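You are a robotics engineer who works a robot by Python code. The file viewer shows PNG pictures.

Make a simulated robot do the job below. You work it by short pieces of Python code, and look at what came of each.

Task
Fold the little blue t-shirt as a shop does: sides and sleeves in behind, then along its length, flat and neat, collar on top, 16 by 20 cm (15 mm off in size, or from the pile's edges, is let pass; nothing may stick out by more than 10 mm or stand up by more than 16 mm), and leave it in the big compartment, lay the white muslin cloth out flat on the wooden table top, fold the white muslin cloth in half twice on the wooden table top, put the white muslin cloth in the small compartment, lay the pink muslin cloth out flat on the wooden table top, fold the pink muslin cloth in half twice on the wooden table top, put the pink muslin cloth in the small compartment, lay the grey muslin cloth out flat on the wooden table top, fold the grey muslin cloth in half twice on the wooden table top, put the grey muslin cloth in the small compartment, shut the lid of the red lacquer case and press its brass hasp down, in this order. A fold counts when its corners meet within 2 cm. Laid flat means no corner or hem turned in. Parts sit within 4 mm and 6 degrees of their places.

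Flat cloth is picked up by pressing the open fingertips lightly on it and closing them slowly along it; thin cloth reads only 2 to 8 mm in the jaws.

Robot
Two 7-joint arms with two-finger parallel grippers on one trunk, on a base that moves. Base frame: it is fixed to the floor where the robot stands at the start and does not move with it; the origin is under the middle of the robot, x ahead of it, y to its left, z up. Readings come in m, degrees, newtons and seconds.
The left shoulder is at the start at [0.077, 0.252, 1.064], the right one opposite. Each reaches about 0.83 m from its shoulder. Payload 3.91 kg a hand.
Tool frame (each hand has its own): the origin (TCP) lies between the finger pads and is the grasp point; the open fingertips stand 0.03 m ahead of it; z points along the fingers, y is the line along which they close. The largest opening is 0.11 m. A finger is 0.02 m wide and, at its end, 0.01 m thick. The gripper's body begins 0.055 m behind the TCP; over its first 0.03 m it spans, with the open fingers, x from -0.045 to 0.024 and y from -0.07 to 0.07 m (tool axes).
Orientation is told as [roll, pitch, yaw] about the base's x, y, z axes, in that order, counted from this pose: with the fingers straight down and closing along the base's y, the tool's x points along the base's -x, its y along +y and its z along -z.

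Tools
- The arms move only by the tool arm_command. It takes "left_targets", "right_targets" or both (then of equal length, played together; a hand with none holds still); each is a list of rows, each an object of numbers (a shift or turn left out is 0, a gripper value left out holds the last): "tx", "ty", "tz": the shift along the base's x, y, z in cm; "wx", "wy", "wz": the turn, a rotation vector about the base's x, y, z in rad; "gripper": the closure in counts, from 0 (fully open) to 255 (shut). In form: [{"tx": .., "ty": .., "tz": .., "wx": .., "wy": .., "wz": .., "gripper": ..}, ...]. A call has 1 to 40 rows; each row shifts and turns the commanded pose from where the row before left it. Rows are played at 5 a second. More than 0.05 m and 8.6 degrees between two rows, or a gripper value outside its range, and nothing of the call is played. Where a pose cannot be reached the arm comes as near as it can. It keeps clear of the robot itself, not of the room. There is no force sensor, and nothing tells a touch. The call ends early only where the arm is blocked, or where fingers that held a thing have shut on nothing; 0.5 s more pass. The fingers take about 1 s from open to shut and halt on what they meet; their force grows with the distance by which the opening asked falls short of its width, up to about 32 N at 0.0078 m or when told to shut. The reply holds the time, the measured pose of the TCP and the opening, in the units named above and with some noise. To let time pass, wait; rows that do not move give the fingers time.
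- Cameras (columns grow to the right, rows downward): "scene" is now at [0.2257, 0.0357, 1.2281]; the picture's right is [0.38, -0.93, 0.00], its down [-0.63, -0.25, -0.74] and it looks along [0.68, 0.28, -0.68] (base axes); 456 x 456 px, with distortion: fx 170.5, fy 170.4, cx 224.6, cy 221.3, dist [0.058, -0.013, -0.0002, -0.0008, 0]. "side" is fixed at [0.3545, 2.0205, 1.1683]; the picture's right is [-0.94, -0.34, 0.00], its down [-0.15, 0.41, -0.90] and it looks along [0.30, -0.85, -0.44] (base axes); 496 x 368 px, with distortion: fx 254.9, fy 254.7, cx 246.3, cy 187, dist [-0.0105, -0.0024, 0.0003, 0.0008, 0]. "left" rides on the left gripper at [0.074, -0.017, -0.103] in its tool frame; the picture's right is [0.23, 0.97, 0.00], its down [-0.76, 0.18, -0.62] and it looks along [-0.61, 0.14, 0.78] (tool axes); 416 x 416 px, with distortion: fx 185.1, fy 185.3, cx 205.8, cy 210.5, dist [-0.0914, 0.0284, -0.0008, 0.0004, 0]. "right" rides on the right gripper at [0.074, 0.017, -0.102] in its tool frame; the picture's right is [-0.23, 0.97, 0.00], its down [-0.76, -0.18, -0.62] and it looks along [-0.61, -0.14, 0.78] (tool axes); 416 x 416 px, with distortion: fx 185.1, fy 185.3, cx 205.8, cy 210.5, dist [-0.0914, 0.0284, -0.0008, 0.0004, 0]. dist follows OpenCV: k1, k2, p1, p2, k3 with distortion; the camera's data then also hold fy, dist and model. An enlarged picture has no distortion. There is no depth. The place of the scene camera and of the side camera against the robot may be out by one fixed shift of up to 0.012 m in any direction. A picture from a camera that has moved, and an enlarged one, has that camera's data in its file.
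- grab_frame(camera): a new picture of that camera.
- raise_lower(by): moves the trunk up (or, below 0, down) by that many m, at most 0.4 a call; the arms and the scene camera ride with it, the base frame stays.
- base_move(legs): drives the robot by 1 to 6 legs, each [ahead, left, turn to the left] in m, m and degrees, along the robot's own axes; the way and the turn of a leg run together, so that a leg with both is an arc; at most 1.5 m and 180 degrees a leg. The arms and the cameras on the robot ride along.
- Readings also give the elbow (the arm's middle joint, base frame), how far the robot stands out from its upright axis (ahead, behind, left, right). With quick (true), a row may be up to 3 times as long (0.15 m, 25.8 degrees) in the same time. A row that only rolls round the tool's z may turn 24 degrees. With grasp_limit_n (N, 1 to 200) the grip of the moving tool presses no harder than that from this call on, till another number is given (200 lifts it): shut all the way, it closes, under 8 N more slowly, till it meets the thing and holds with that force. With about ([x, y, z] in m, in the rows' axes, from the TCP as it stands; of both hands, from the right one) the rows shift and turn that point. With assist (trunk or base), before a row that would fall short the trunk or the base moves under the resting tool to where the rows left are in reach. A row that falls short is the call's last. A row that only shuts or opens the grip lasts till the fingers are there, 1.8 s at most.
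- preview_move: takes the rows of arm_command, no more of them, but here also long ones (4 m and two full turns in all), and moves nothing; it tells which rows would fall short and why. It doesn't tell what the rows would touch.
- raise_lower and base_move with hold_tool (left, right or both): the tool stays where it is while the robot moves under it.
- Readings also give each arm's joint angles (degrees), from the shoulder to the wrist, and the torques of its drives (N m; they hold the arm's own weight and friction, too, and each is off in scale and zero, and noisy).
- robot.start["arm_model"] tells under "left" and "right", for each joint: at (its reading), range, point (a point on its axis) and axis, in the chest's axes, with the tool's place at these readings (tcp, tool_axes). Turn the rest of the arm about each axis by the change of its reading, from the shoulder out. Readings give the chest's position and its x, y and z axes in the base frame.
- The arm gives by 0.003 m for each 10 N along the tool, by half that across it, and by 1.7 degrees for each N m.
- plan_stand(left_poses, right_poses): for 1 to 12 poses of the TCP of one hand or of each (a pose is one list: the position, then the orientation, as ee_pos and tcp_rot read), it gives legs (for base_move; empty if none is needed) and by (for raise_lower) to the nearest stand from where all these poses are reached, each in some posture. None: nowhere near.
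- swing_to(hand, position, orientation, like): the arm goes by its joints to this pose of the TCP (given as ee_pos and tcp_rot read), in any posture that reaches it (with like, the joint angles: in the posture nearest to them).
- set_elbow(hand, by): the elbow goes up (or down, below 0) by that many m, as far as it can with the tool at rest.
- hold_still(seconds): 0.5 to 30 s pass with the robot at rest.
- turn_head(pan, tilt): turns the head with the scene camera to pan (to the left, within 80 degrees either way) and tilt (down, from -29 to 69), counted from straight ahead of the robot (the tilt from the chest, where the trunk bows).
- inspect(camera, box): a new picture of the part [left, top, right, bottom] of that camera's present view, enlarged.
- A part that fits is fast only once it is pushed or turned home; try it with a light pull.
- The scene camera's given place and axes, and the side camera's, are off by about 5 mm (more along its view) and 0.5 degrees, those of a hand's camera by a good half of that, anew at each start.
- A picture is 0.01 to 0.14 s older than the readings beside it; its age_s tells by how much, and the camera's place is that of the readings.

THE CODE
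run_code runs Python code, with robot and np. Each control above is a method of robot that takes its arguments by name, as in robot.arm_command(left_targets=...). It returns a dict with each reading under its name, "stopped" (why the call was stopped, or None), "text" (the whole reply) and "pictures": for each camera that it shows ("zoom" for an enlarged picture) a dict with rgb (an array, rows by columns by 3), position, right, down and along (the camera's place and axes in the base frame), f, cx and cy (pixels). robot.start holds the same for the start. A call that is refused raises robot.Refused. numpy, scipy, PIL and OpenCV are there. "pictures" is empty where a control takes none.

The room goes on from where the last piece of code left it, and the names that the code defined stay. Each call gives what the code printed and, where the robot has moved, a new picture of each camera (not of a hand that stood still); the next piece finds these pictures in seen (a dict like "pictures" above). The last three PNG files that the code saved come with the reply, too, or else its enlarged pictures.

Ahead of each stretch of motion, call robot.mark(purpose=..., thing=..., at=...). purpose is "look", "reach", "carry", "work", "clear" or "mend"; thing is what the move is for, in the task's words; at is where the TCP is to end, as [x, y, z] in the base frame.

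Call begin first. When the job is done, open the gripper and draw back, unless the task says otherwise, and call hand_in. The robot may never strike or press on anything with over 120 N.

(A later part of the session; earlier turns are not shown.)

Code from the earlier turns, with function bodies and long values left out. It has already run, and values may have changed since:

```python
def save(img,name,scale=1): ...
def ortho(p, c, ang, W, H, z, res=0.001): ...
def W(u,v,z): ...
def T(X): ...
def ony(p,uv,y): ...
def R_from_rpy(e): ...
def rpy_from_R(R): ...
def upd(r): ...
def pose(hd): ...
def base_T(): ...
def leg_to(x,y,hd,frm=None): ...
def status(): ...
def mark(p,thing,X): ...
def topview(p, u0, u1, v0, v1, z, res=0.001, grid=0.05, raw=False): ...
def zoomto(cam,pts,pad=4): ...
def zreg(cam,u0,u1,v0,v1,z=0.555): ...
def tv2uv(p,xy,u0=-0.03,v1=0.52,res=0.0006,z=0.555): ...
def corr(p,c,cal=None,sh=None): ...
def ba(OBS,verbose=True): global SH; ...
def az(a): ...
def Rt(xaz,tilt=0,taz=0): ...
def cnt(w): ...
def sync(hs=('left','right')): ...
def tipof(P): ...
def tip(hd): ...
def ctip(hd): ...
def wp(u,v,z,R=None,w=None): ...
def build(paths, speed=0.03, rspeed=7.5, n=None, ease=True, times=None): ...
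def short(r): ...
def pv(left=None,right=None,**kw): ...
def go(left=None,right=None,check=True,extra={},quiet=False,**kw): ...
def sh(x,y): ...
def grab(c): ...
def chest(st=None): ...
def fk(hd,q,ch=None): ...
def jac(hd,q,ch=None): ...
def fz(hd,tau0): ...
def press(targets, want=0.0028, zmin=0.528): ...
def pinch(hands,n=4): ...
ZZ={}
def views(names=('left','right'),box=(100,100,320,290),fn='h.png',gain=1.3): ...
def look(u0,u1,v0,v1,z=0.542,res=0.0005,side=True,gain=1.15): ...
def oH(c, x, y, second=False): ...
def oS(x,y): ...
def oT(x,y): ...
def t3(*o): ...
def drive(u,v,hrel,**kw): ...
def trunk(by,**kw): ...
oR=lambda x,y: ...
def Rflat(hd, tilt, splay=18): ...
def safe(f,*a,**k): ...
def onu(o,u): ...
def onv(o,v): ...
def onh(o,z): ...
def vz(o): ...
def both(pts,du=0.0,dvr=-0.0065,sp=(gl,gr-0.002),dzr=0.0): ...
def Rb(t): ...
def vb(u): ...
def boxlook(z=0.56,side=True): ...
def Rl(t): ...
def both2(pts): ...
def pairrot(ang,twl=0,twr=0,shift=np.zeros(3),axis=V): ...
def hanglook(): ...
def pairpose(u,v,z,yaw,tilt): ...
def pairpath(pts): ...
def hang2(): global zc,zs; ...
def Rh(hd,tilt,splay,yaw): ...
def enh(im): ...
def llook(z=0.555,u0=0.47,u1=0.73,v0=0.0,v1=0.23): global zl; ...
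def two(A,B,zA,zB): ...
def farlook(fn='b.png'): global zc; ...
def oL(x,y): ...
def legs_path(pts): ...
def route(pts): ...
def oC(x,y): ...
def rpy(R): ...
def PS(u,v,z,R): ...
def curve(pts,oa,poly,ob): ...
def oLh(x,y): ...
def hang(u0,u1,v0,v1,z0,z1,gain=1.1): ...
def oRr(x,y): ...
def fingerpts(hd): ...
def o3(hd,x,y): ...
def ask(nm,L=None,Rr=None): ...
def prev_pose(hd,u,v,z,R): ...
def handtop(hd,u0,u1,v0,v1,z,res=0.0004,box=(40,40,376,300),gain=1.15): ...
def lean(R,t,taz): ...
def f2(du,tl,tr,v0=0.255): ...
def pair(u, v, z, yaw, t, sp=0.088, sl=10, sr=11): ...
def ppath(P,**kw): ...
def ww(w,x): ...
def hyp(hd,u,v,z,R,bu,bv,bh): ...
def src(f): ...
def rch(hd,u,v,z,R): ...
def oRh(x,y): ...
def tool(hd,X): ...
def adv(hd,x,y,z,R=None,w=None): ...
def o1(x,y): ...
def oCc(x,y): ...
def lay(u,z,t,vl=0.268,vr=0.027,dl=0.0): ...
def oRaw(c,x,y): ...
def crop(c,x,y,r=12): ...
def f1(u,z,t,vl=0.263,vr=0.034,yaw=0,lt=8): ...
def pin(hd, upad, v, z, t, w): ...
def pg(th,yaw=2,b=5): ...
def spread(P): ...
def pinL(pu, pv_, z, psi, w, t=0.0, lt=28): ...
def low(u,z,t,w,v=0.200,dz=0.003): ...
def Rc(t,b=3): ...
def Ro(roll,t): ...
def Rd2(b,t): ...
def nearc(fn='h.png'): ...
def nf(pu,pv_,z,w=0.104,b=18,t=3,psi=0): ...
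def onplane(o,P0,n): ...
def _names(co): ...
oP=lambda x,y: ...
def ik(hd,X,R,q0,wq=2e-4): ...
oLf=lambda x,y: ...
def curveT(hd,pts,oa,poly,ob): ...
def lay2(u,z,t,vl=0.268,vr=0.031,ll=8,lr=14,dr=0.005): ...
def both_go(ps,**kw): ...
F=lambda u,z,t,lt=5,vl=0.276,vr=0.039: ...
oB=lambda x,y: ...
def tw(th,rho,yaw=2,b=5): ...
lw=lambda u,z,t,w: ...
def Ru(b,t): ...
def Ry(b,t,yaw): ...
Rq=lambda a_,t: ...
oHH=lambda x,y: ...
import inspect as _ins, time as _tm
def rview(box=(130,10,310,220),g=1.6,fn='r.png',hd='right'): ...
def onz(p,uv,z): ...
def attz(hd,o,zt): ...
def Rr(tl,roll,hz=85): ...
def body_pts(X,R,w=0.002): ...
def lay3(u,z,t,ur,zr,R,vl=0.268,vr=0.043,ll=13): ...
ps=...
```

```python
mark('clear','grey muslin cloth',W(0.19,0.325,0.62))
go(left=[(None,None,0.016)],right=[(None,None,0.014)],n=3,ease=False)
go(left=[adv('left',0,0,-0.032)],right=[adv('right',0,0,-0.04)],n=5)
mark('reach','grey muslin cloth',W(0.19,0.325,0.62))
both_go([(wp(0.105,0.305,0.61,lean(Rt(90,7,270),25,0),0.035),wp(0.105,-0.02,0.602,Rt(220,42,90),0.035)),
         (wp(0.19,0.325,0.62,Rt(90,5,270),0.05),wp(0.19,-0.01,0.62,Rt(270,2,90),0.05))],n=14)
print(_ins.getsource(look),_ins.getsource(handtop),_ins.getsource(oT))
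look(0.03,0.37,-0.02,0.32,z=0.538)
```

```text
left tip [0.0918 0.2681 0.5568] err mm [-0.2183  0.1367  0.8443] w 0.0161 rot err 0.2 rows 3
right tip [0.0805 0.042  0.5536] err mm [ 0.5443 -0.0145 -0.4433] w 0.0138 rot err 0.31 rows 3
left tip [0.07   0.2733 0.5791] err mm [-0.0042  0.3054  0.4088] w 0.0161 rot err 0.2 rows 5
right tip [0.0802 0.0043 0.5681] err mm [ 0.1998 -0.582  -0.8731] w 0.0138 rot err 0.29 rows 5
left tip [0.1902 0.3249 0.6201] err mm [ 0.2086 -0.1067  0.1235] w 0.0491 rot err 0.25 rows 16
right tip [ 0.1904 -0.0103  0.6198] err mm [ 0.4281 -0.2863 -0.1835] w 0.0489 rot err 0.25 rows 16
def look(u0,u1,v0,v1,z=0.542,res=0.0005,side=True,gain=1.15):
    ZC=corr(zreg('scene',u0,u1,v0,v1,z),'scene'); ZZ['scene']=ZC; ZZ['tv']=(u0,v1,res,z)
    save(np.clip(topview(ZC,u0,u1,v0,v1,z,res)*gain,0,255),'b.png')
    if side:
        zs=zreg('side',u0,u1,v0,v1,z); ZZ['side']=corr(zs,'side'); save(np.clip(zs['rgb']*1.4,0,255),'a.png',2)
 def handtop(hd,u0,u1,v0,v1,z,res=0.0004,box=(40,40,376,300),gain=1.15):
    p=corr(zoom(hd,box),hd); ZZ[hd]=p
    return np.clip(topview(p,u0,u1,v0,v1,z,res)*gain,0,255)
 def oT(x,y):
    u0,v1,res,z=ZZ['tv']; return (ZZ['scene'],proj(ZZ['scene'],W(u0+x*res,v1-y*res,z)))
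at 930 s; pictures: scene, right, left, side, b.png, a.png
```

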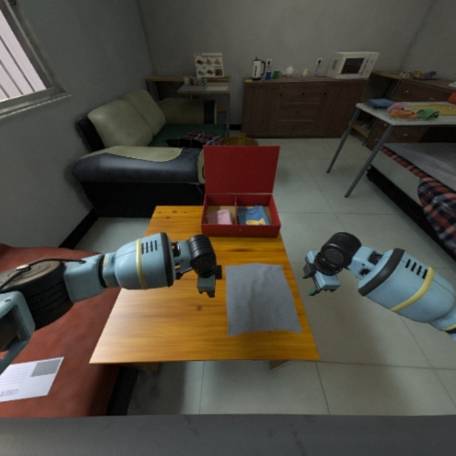

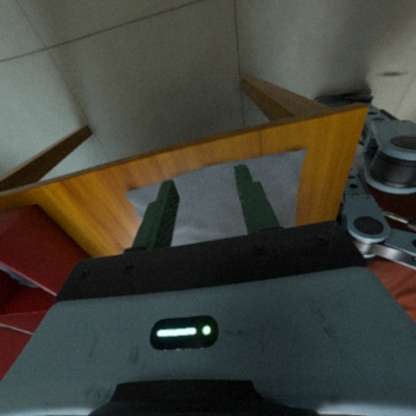

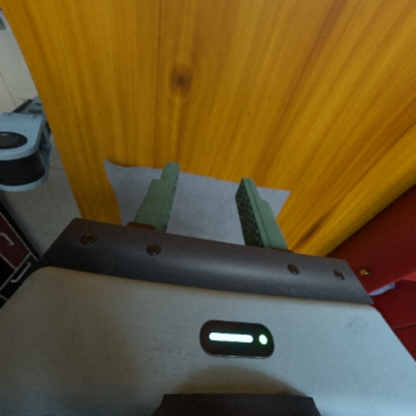

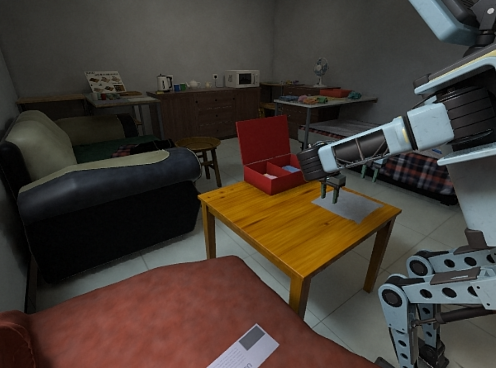

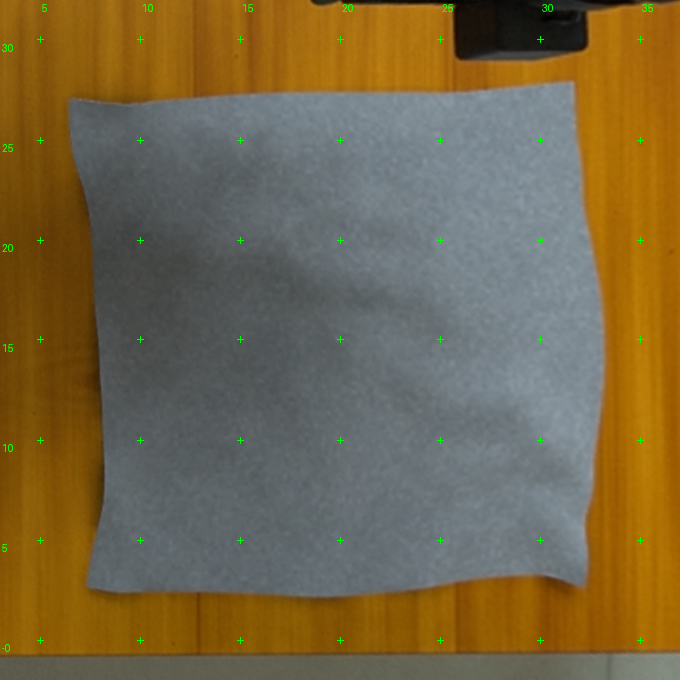

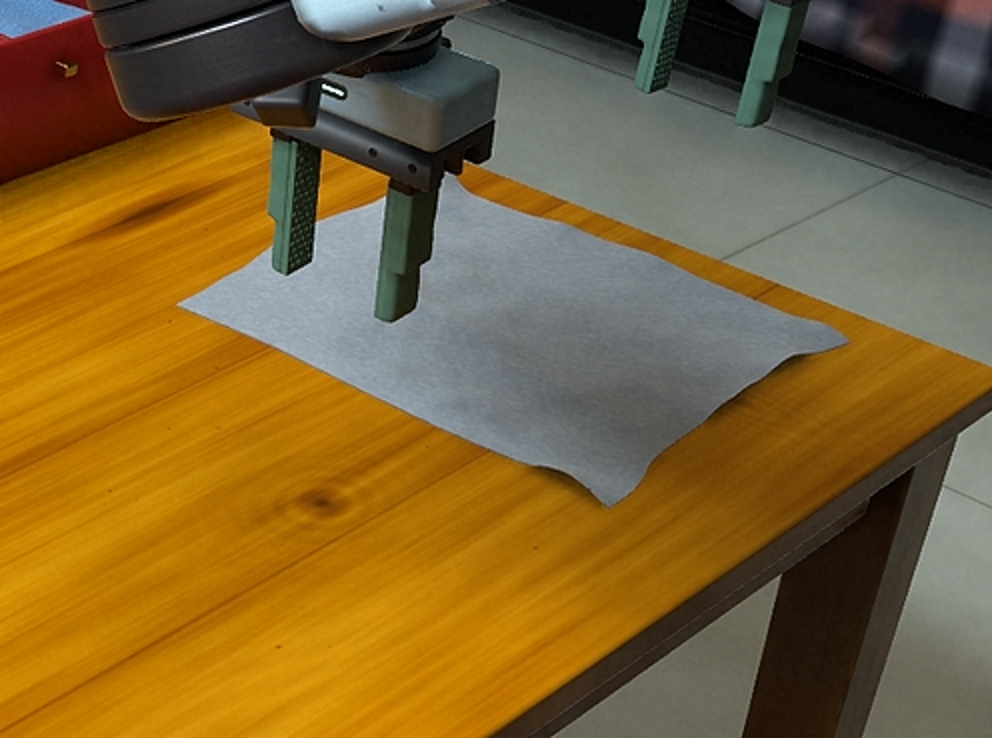

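```python
robot.hold_still(seconds=1.0)
a=handtop('left',0.04,0.36,0.22,0.32,0.541,res=0.0004)
b=handtop('right',0.04,0.36,-0.02,0.08,0.536,res=0.0004)
save(np.vstack([a,np.clip(b*1.3,0,255)]),'h.png')
print(a.shape)
```

```text
(250, 800, 3)
at 931 s; pictures: scene, side, h.png
```

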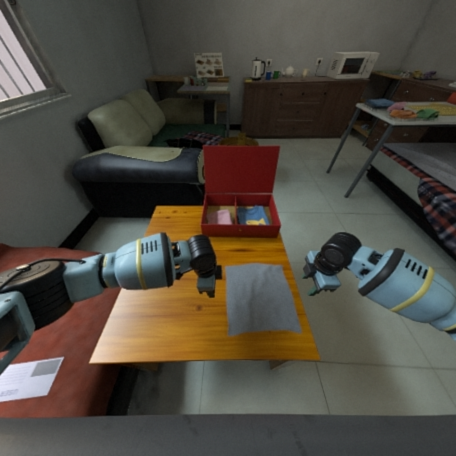

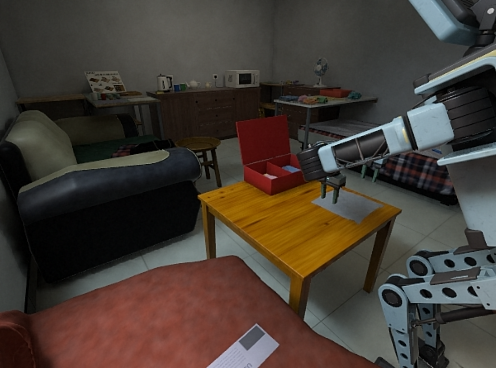

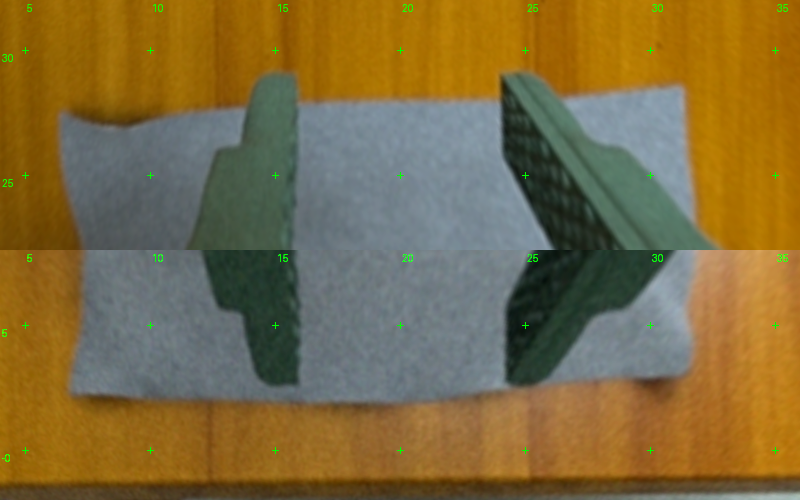

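```python
mark('reach','grey muslin cloth',W(0.1903,0.2646,0.5395))
both_go([(wp(0.1903,0.275,0.575,Rt(90,5,270),0.05),wp(0.193,0.026,0.57,Rt(270,2,90),0.05)),
         (wp(0.1903,0.2646,0.55,Rt(90,5,270),0.05),wp(0.193,0.034,0.545,Rt(270,2,90),0.05)),
         (wp(0.1903,0.2646,0.5395,Rt(90,5,270),0.05),wp(0.193,0.034,0.5343,Rt(270,2,90),0.05))],n=11)
mark('work','grey muslin cloth',W(0.1903,0.2646,0.5395))
pinch(['left','right'],7)
views(box=(130,110,290,270))
hang(0.05,0.34,0.0,0.30,0.54,0.58,gain=1.4)
```

```text
left tip [0.19   0.2644 0.5412] err mm [-0.2804 -0.1773  1.7188] w 0.0491 rot err 0.14 rows 11
right tip [0.1934 0.0338 0.5359] err mm [ 0.3796 -0.2044  1.6165] w 0.0489 rot err 0.33 rows 11
left tip [0.1899 0.2642 0.5412] err mm [-0.3807 -0.3694  1.7188] w 0.0021 rot err 0.22 rows 7
right tip [0.1934 0.0341 0.5359] err mm [0.4083 0.0502 1.6148] w 0.0021 rot err 0.3 rows 7
at 937 s; pictures: scene, right, left, side, h.png, b.png, a.png
```

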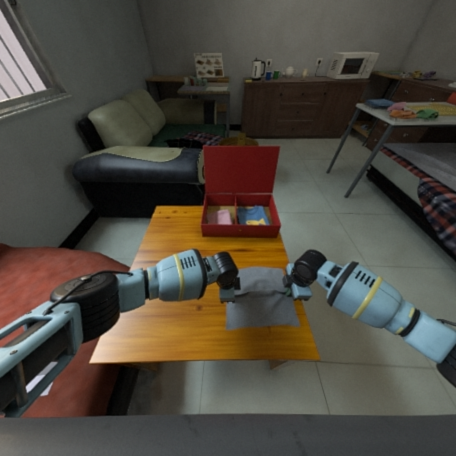

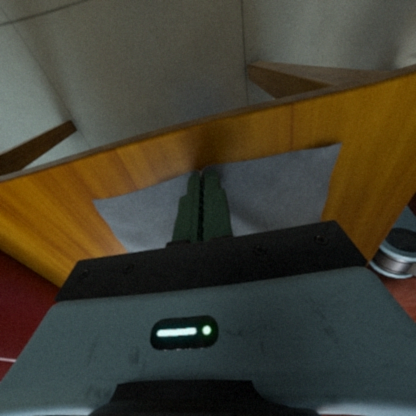

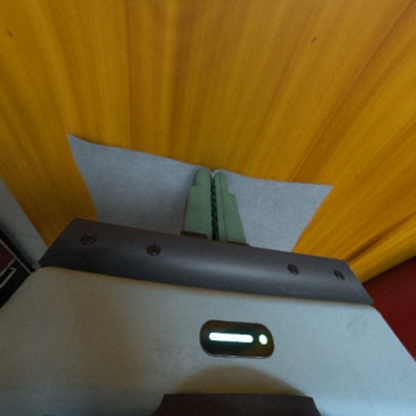

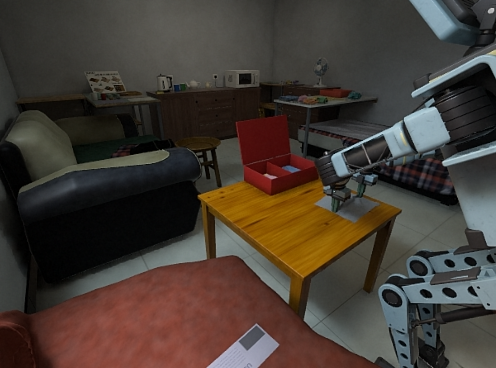

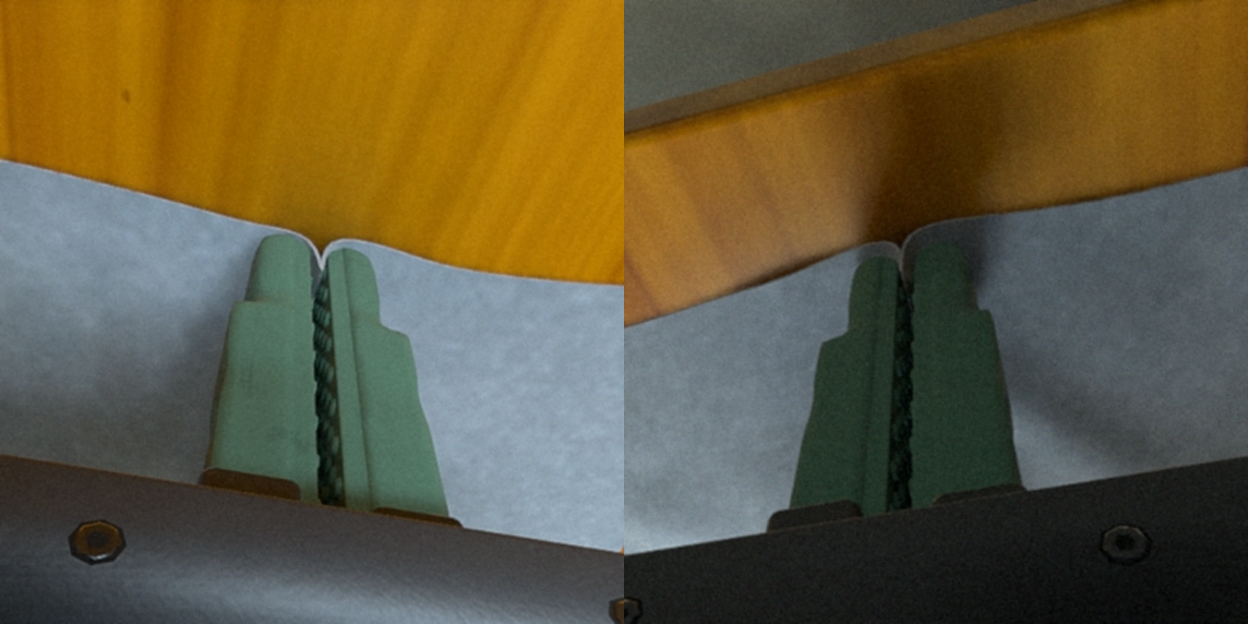

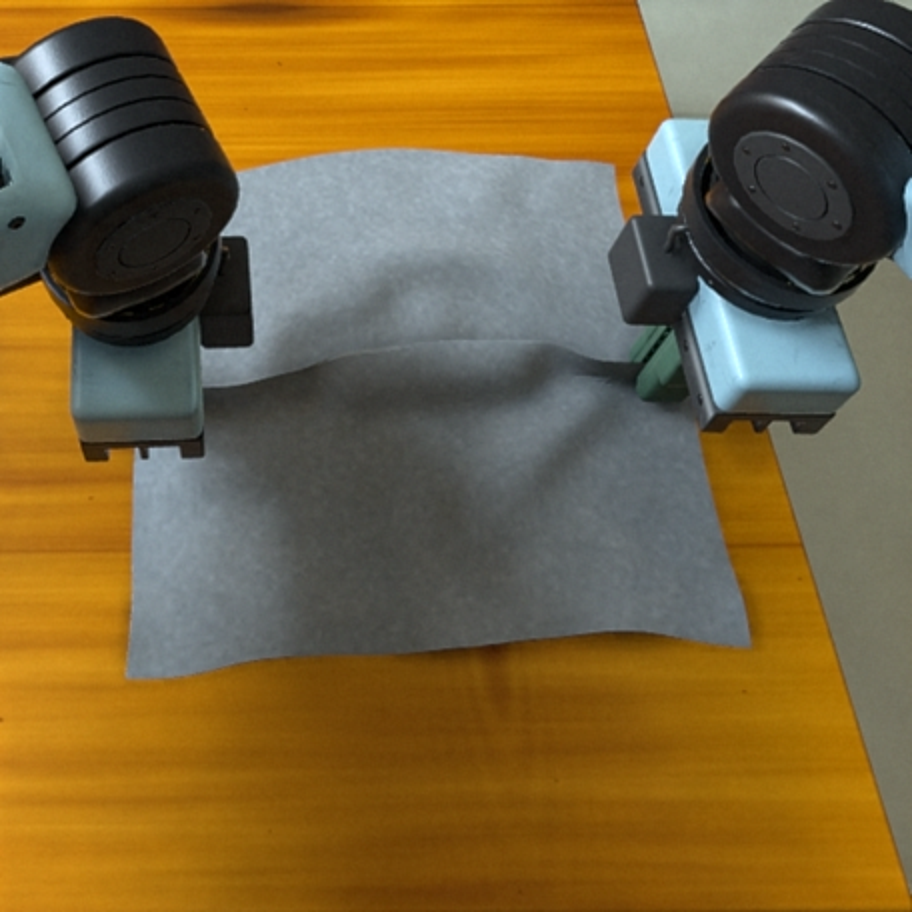

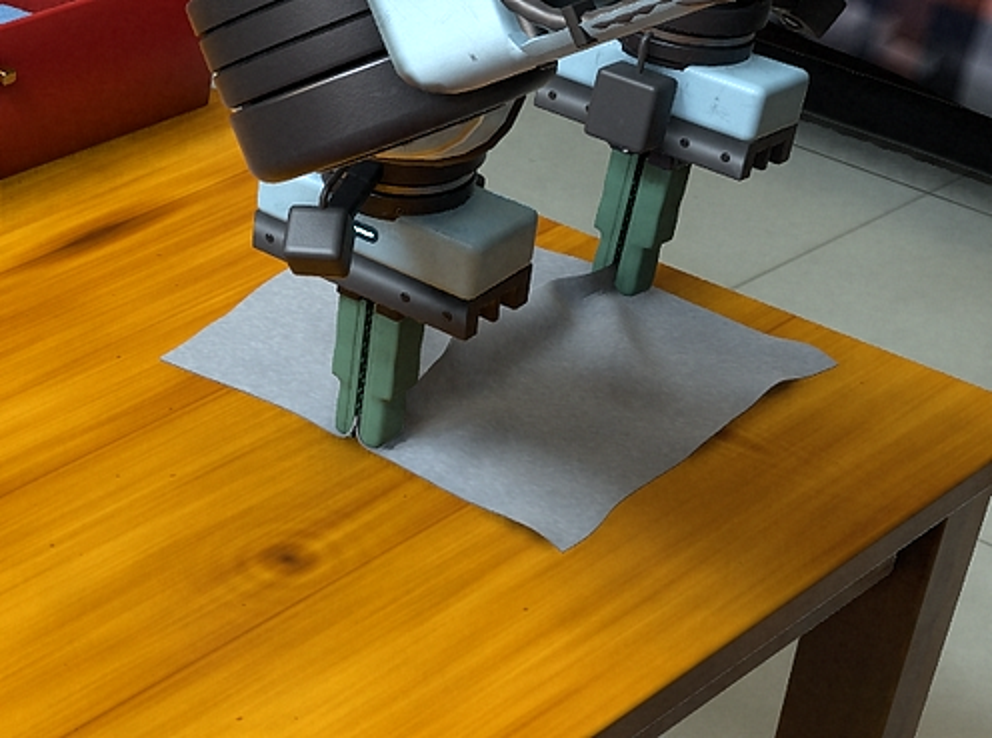

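```python
a=handtop('left',0.04,0.36,0.22,0.32,0.541,res=0.0004,box=(30,60,386,300))
b=handtop('right',0.04,0.36,-0.02,0.08,0.536,res=0.0004,box=(30,60,386,300))
save(np.vstack([a,np.clip(b*1.3,0,255)]),'h.png')
```

```text
at 937 s; pictures: h.png
```

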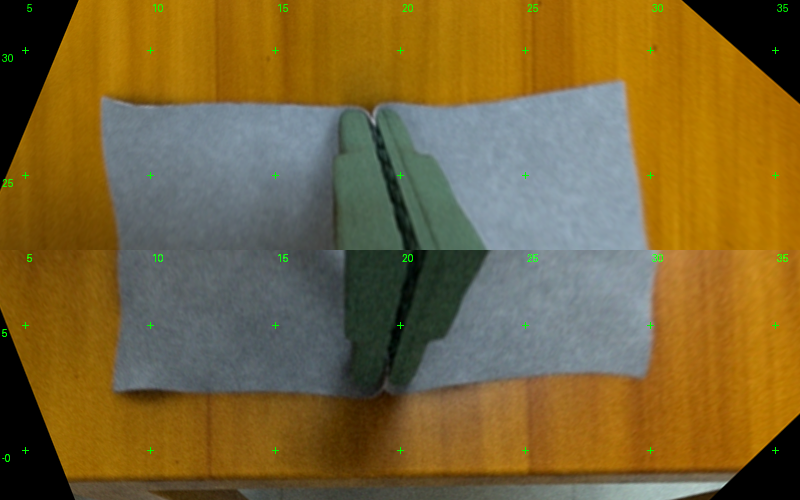

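```python
mark('work','grey muslin cloth',W(0.003,0.27,0.669))
Fg=lambda u,z,t,lt=5: F(u,z,t,lt,vl=0.2701,vr=0.039)
p0=(wp(0.190,0.2665,0.61,Rt(90,5,270)),wp(0.191,0.0357,0.605,Rt(270,2,90)))
both_go([p0,Fg(0.165,0.662,4),Fg(0.065,0.668,12,7),Fg(0,0.664,16,8)],n=22)
views(box=(110,60,310,260))
hang(-0.05,0.2,0.0,0.30,0.53,0.68,gain=1.4)
```

```text
left tip [0.0026 0.2707 0.6694] err mm [-0.3595  0.5944  0.4358] w 0.0021 rot err 0.28 rows 22
right tip [-0.0001  0.0387  0.6639] err mm [-0.1223 -0.2558 -0.138 ] w 0.0021 rot err 0.17 rows 22
at 942 s; pictures: scene, right, left, side, h.png, b.png, a.png
```

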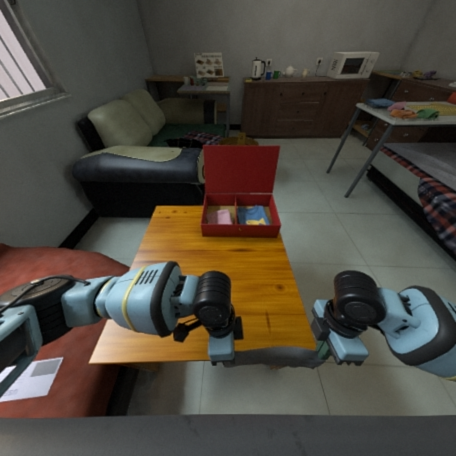

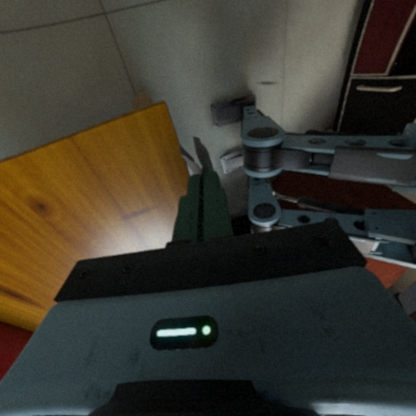

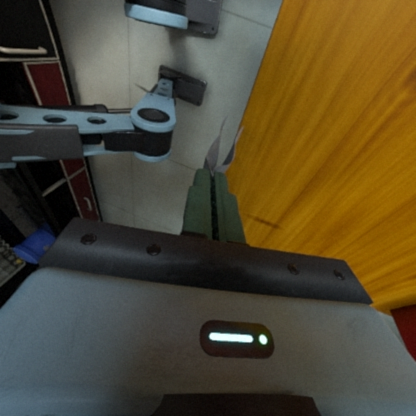

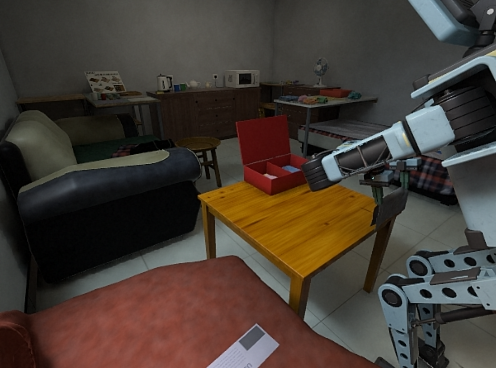

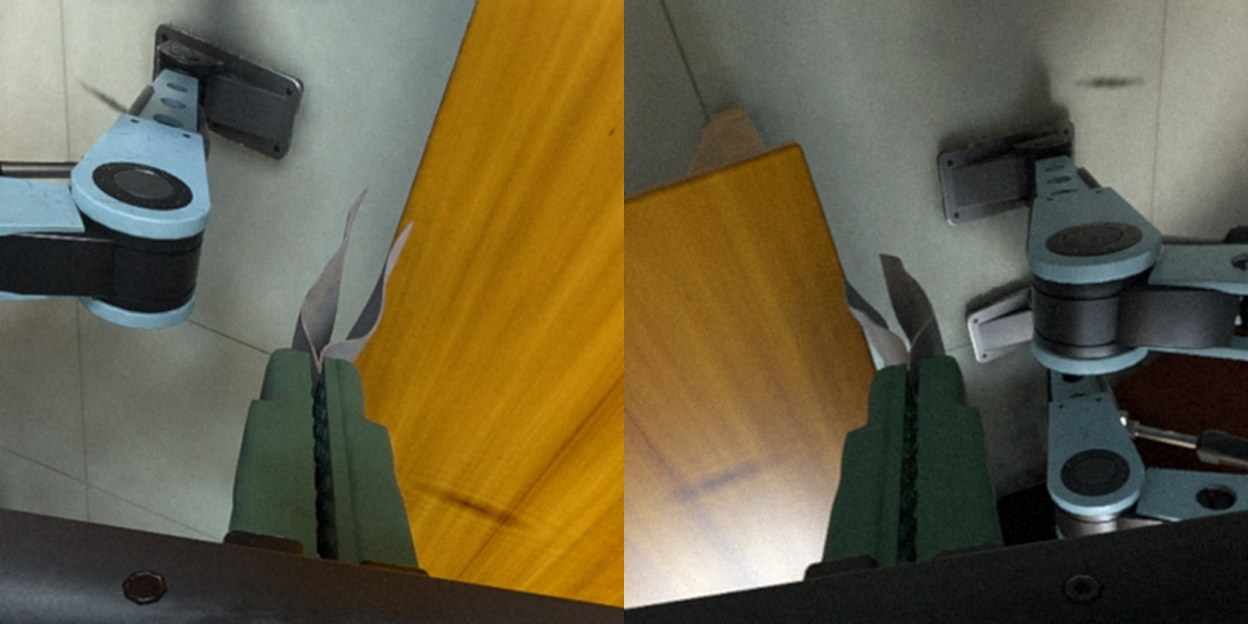

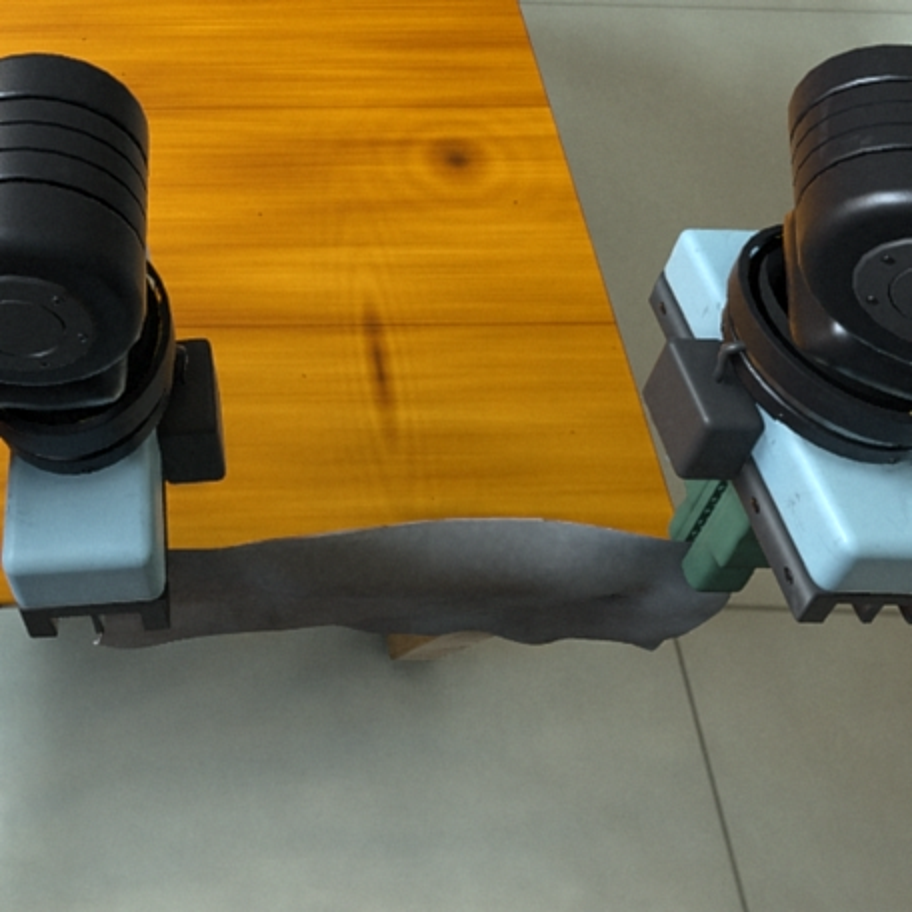

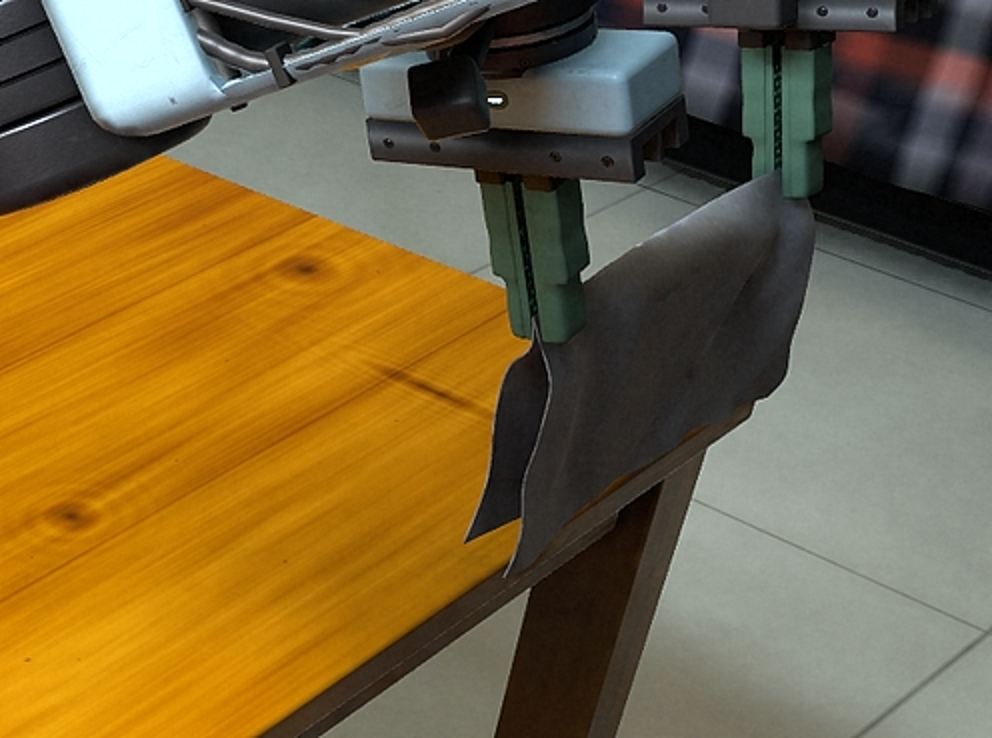

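```python
mark('work','grey muslin cloth',W(0.152,0.27,0.5545))
both_go([Fg(-0.022,0.656,19,8),Fg(-0.022,0.640,21,8),Fg(0,0.626,24,8),Fg(0.05,0.606,28,9),Fg(0.10,0.582,32,11),Fg(0.143,0.556,34,12)],n=24)
views(box=(60,40,356,280))
hang(-0.02,0.2,0.0,0.30,0.53,0.60,gain=1.4)
```

```text
left tip [0.1458 0.27   0.5614] err mm [-0.2139 -0.0661  0.437 ] w 0.0021 rot err 0.28 rows 24
right tip [0.1429 0.0388 0.5559] err mm [-0.1432 -0.2262 -0.1476] w 0.0021 rot err 0.34 rows 24
at 948 s; pictures: scene, right, left, side, h.png, b.png, a.png
```

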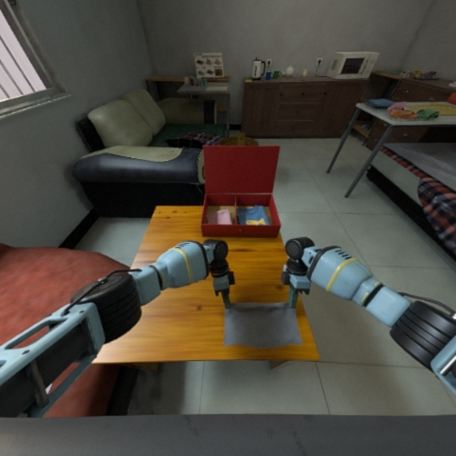

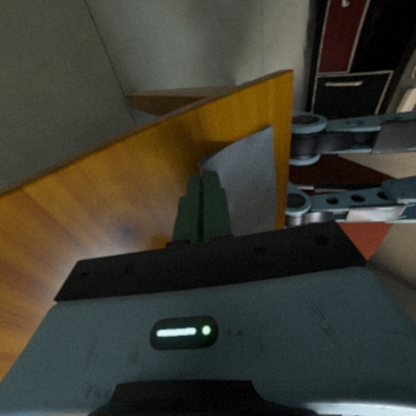

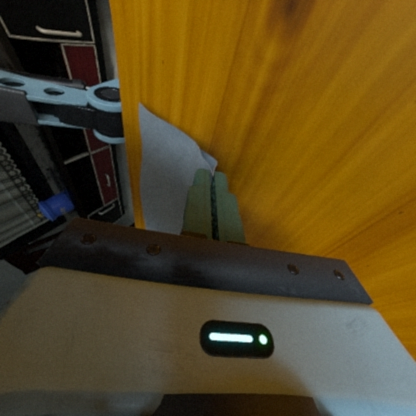

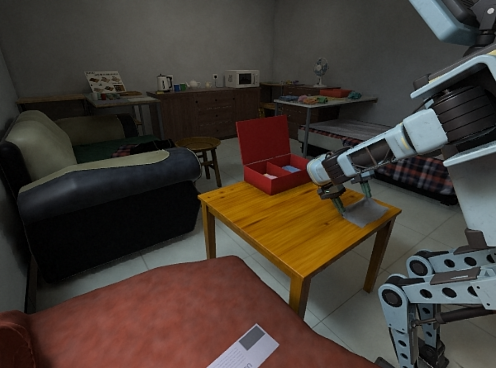

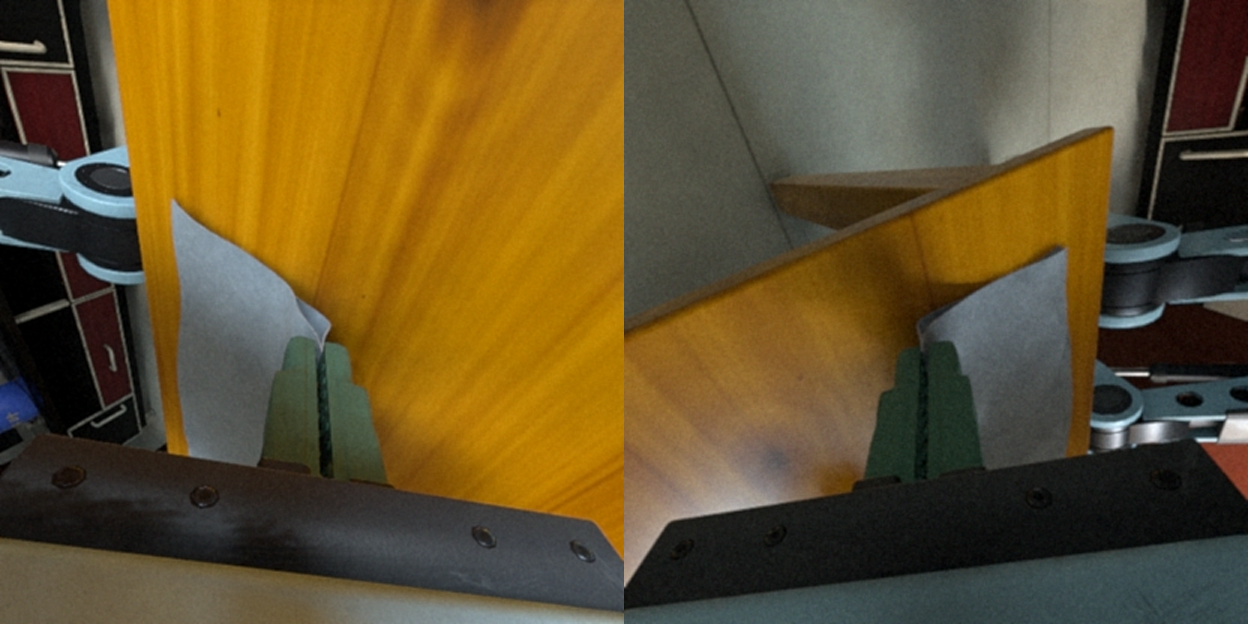

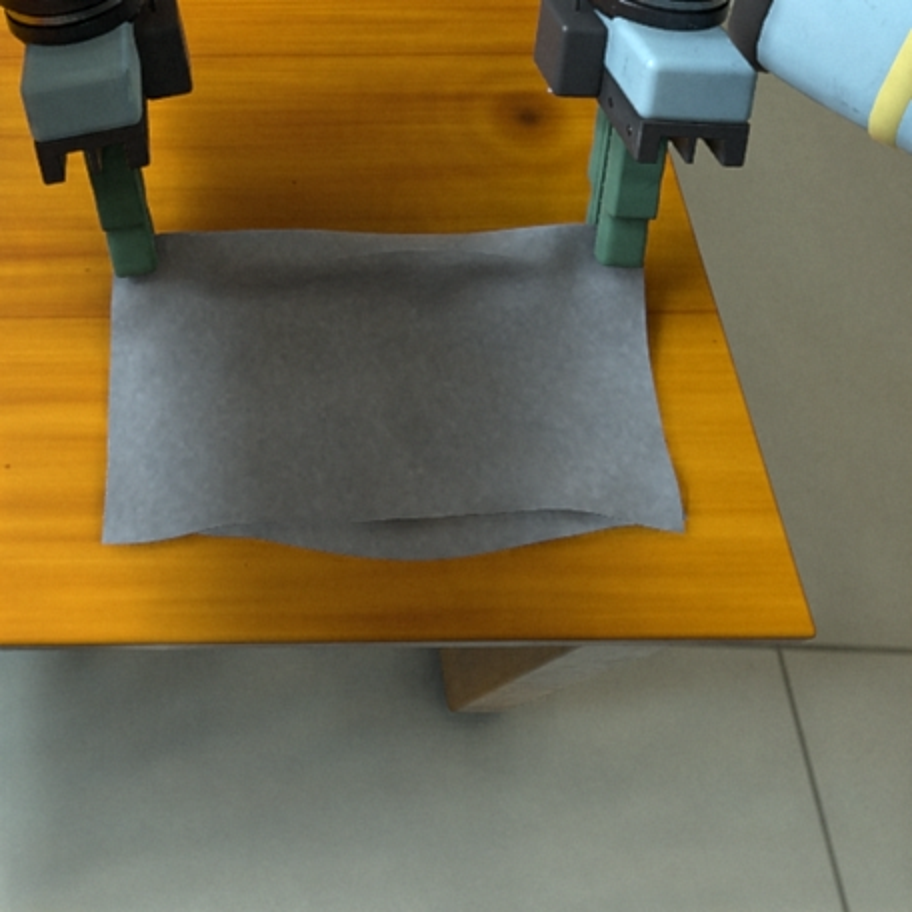

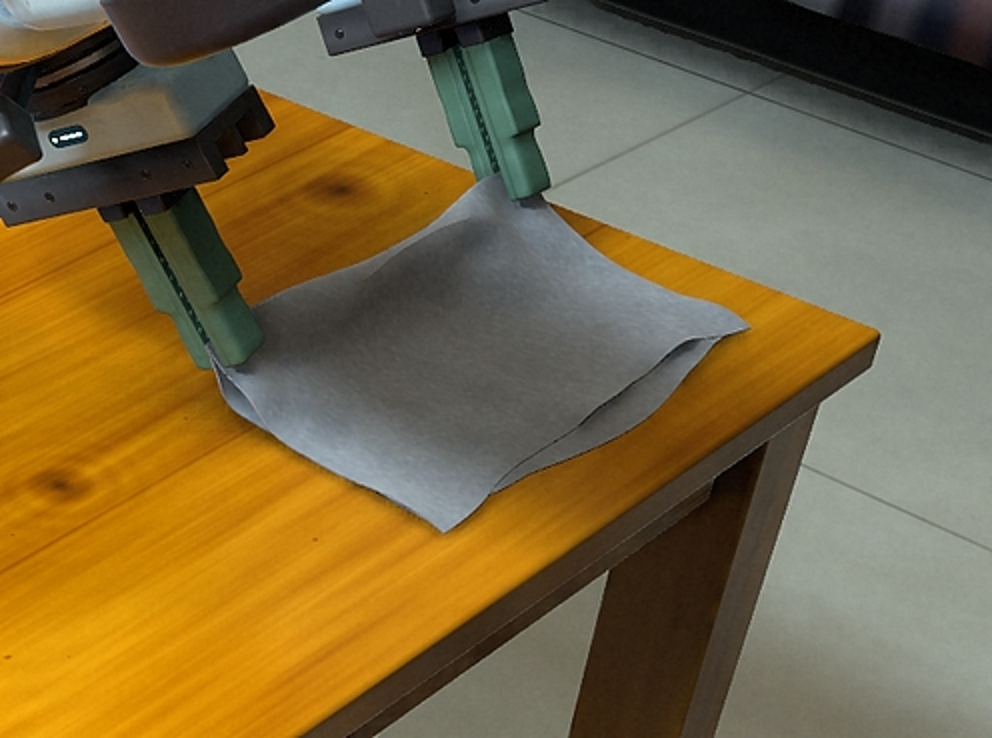

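```python
both_go([Fg(0.149,0.549,34,12),Fg(0.158,0.548,34,12)],n=5)
mark('clear','grey muslin cloth',W(0.12,0.60,0.68))
go(left=[(None,None,0.016)],right=[(None,None,0.016)],n=3,ease=False)
go(left=[adv('left',0,0,-0.03)],right=[adv('right',0,0,-0.03)],n=4)
mark('reach','grey muslin cloth',W(0.106,0.088,0.585))
both_go([(wp(0.17,0.36,0.63,lean(Rt(90,8,270),20,180),0.03),wp(0.16,0.04,0.60,lean(Rt(270,2,90),18,180),0.04)),
         (wp(0.12,0.60,0.68,Rt(90,4,270),0.04),wp(0.106,0.03,0.61,Rt(270,1,90),0.055))],n=16)
look(-0.01,0.22,-0.02,0.32,z=0.540,res=0.0004)
```

```text
left tip [0.1607 0.2702 0.5529] err mm [-0.2588  0.147  -0.063 ] w 0.0021 rot err 0.28 rows 5
right tip [0.1583 0.0394 0.5478] err mm [ 0.261   0.3662 -0.2476] w 0.0021 rot err 0.38 rows 5
left tip [0.1608 0.2701 0.553 ] err mm [-0.1507 -0.0213  0.037 ] w 0.0156 rot err 0.28 rows 3
right tip [0.1582 0.0394 0.5478] err mm [ 0.1775  0.3557 -0.2463] w 0.0161 rot err 0.4 rows 3
left tip [0.1771 0.2762 0.5775] err mm [-0.3094 -0.104   0.2094] w 0.0156 rot err 0.28 rows 4
right tip [0.1746 0.0378 0.5724] err mm [-0.1369 -0.1721 -0.5036] w 0.0161 rot err 0.34 rows 4
left tip [0.12   0.6001 0.6801] err mm [0.0005 0.1392 0.0807] w 0.0406 rot err 0.28 rows 16
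right tip [0.1058 0.0295 0.6097] err mm [-0.2271 -0.483  -0.2963] w 0.0551 rot err 0.14 rows 16
at 955 s; pictures: scene, right, left, side, b.png, a.png
```

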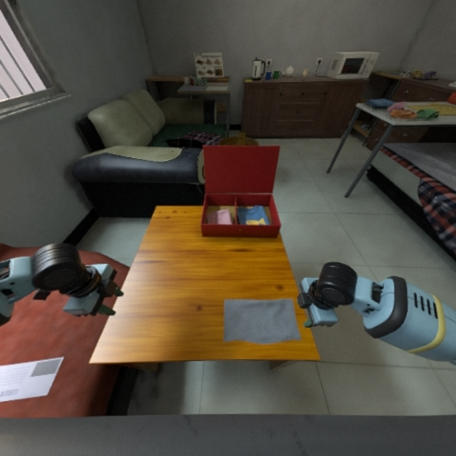

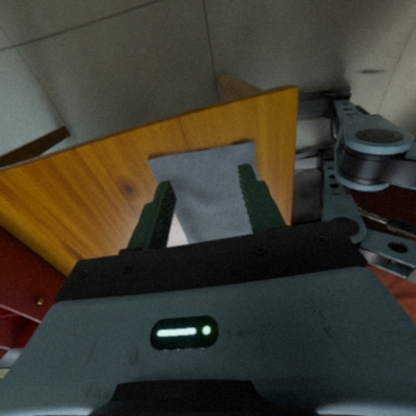

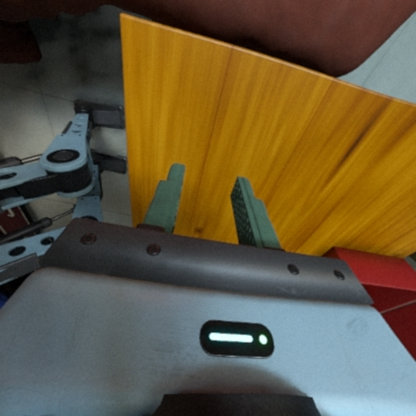

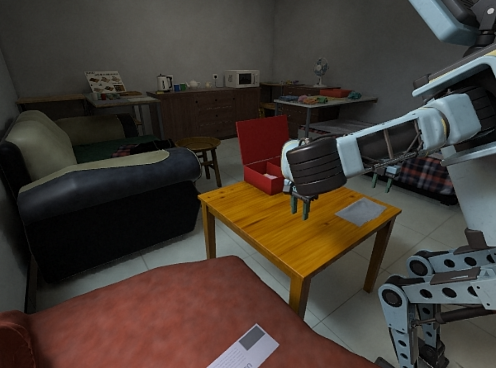

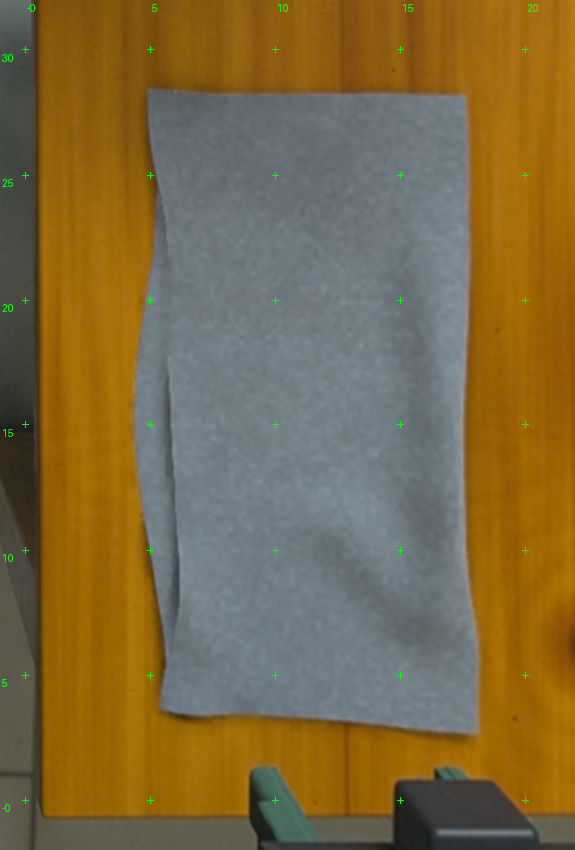

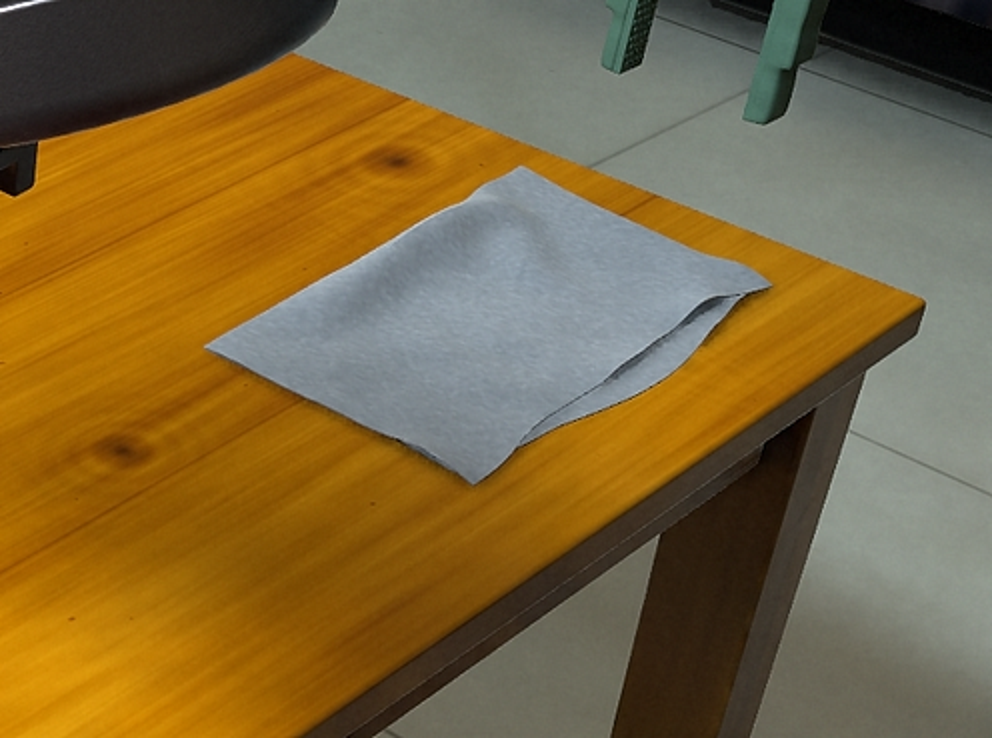

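```python
z1=zoomto('side',[W(u,v,0.54) for u in (0.04,0.10) for v in (0.23,0.30)]); ZZ['side']=corr(z1,'side'); save(255*np.clip(z1['rgb']/255*1.5,0,1)**0.8,'a.png',2)
rview(box=(215,120,275,180),g=1.8)
b=handtop('right',0.03,0.21,0.0,0.12,0.538,res=0.0003,box=(100,100,300,260)); save(np.clip(b*1.5,0,255),'h.png')
```

```text
at 955 s; pictures: a.png, r.png, h.png
```

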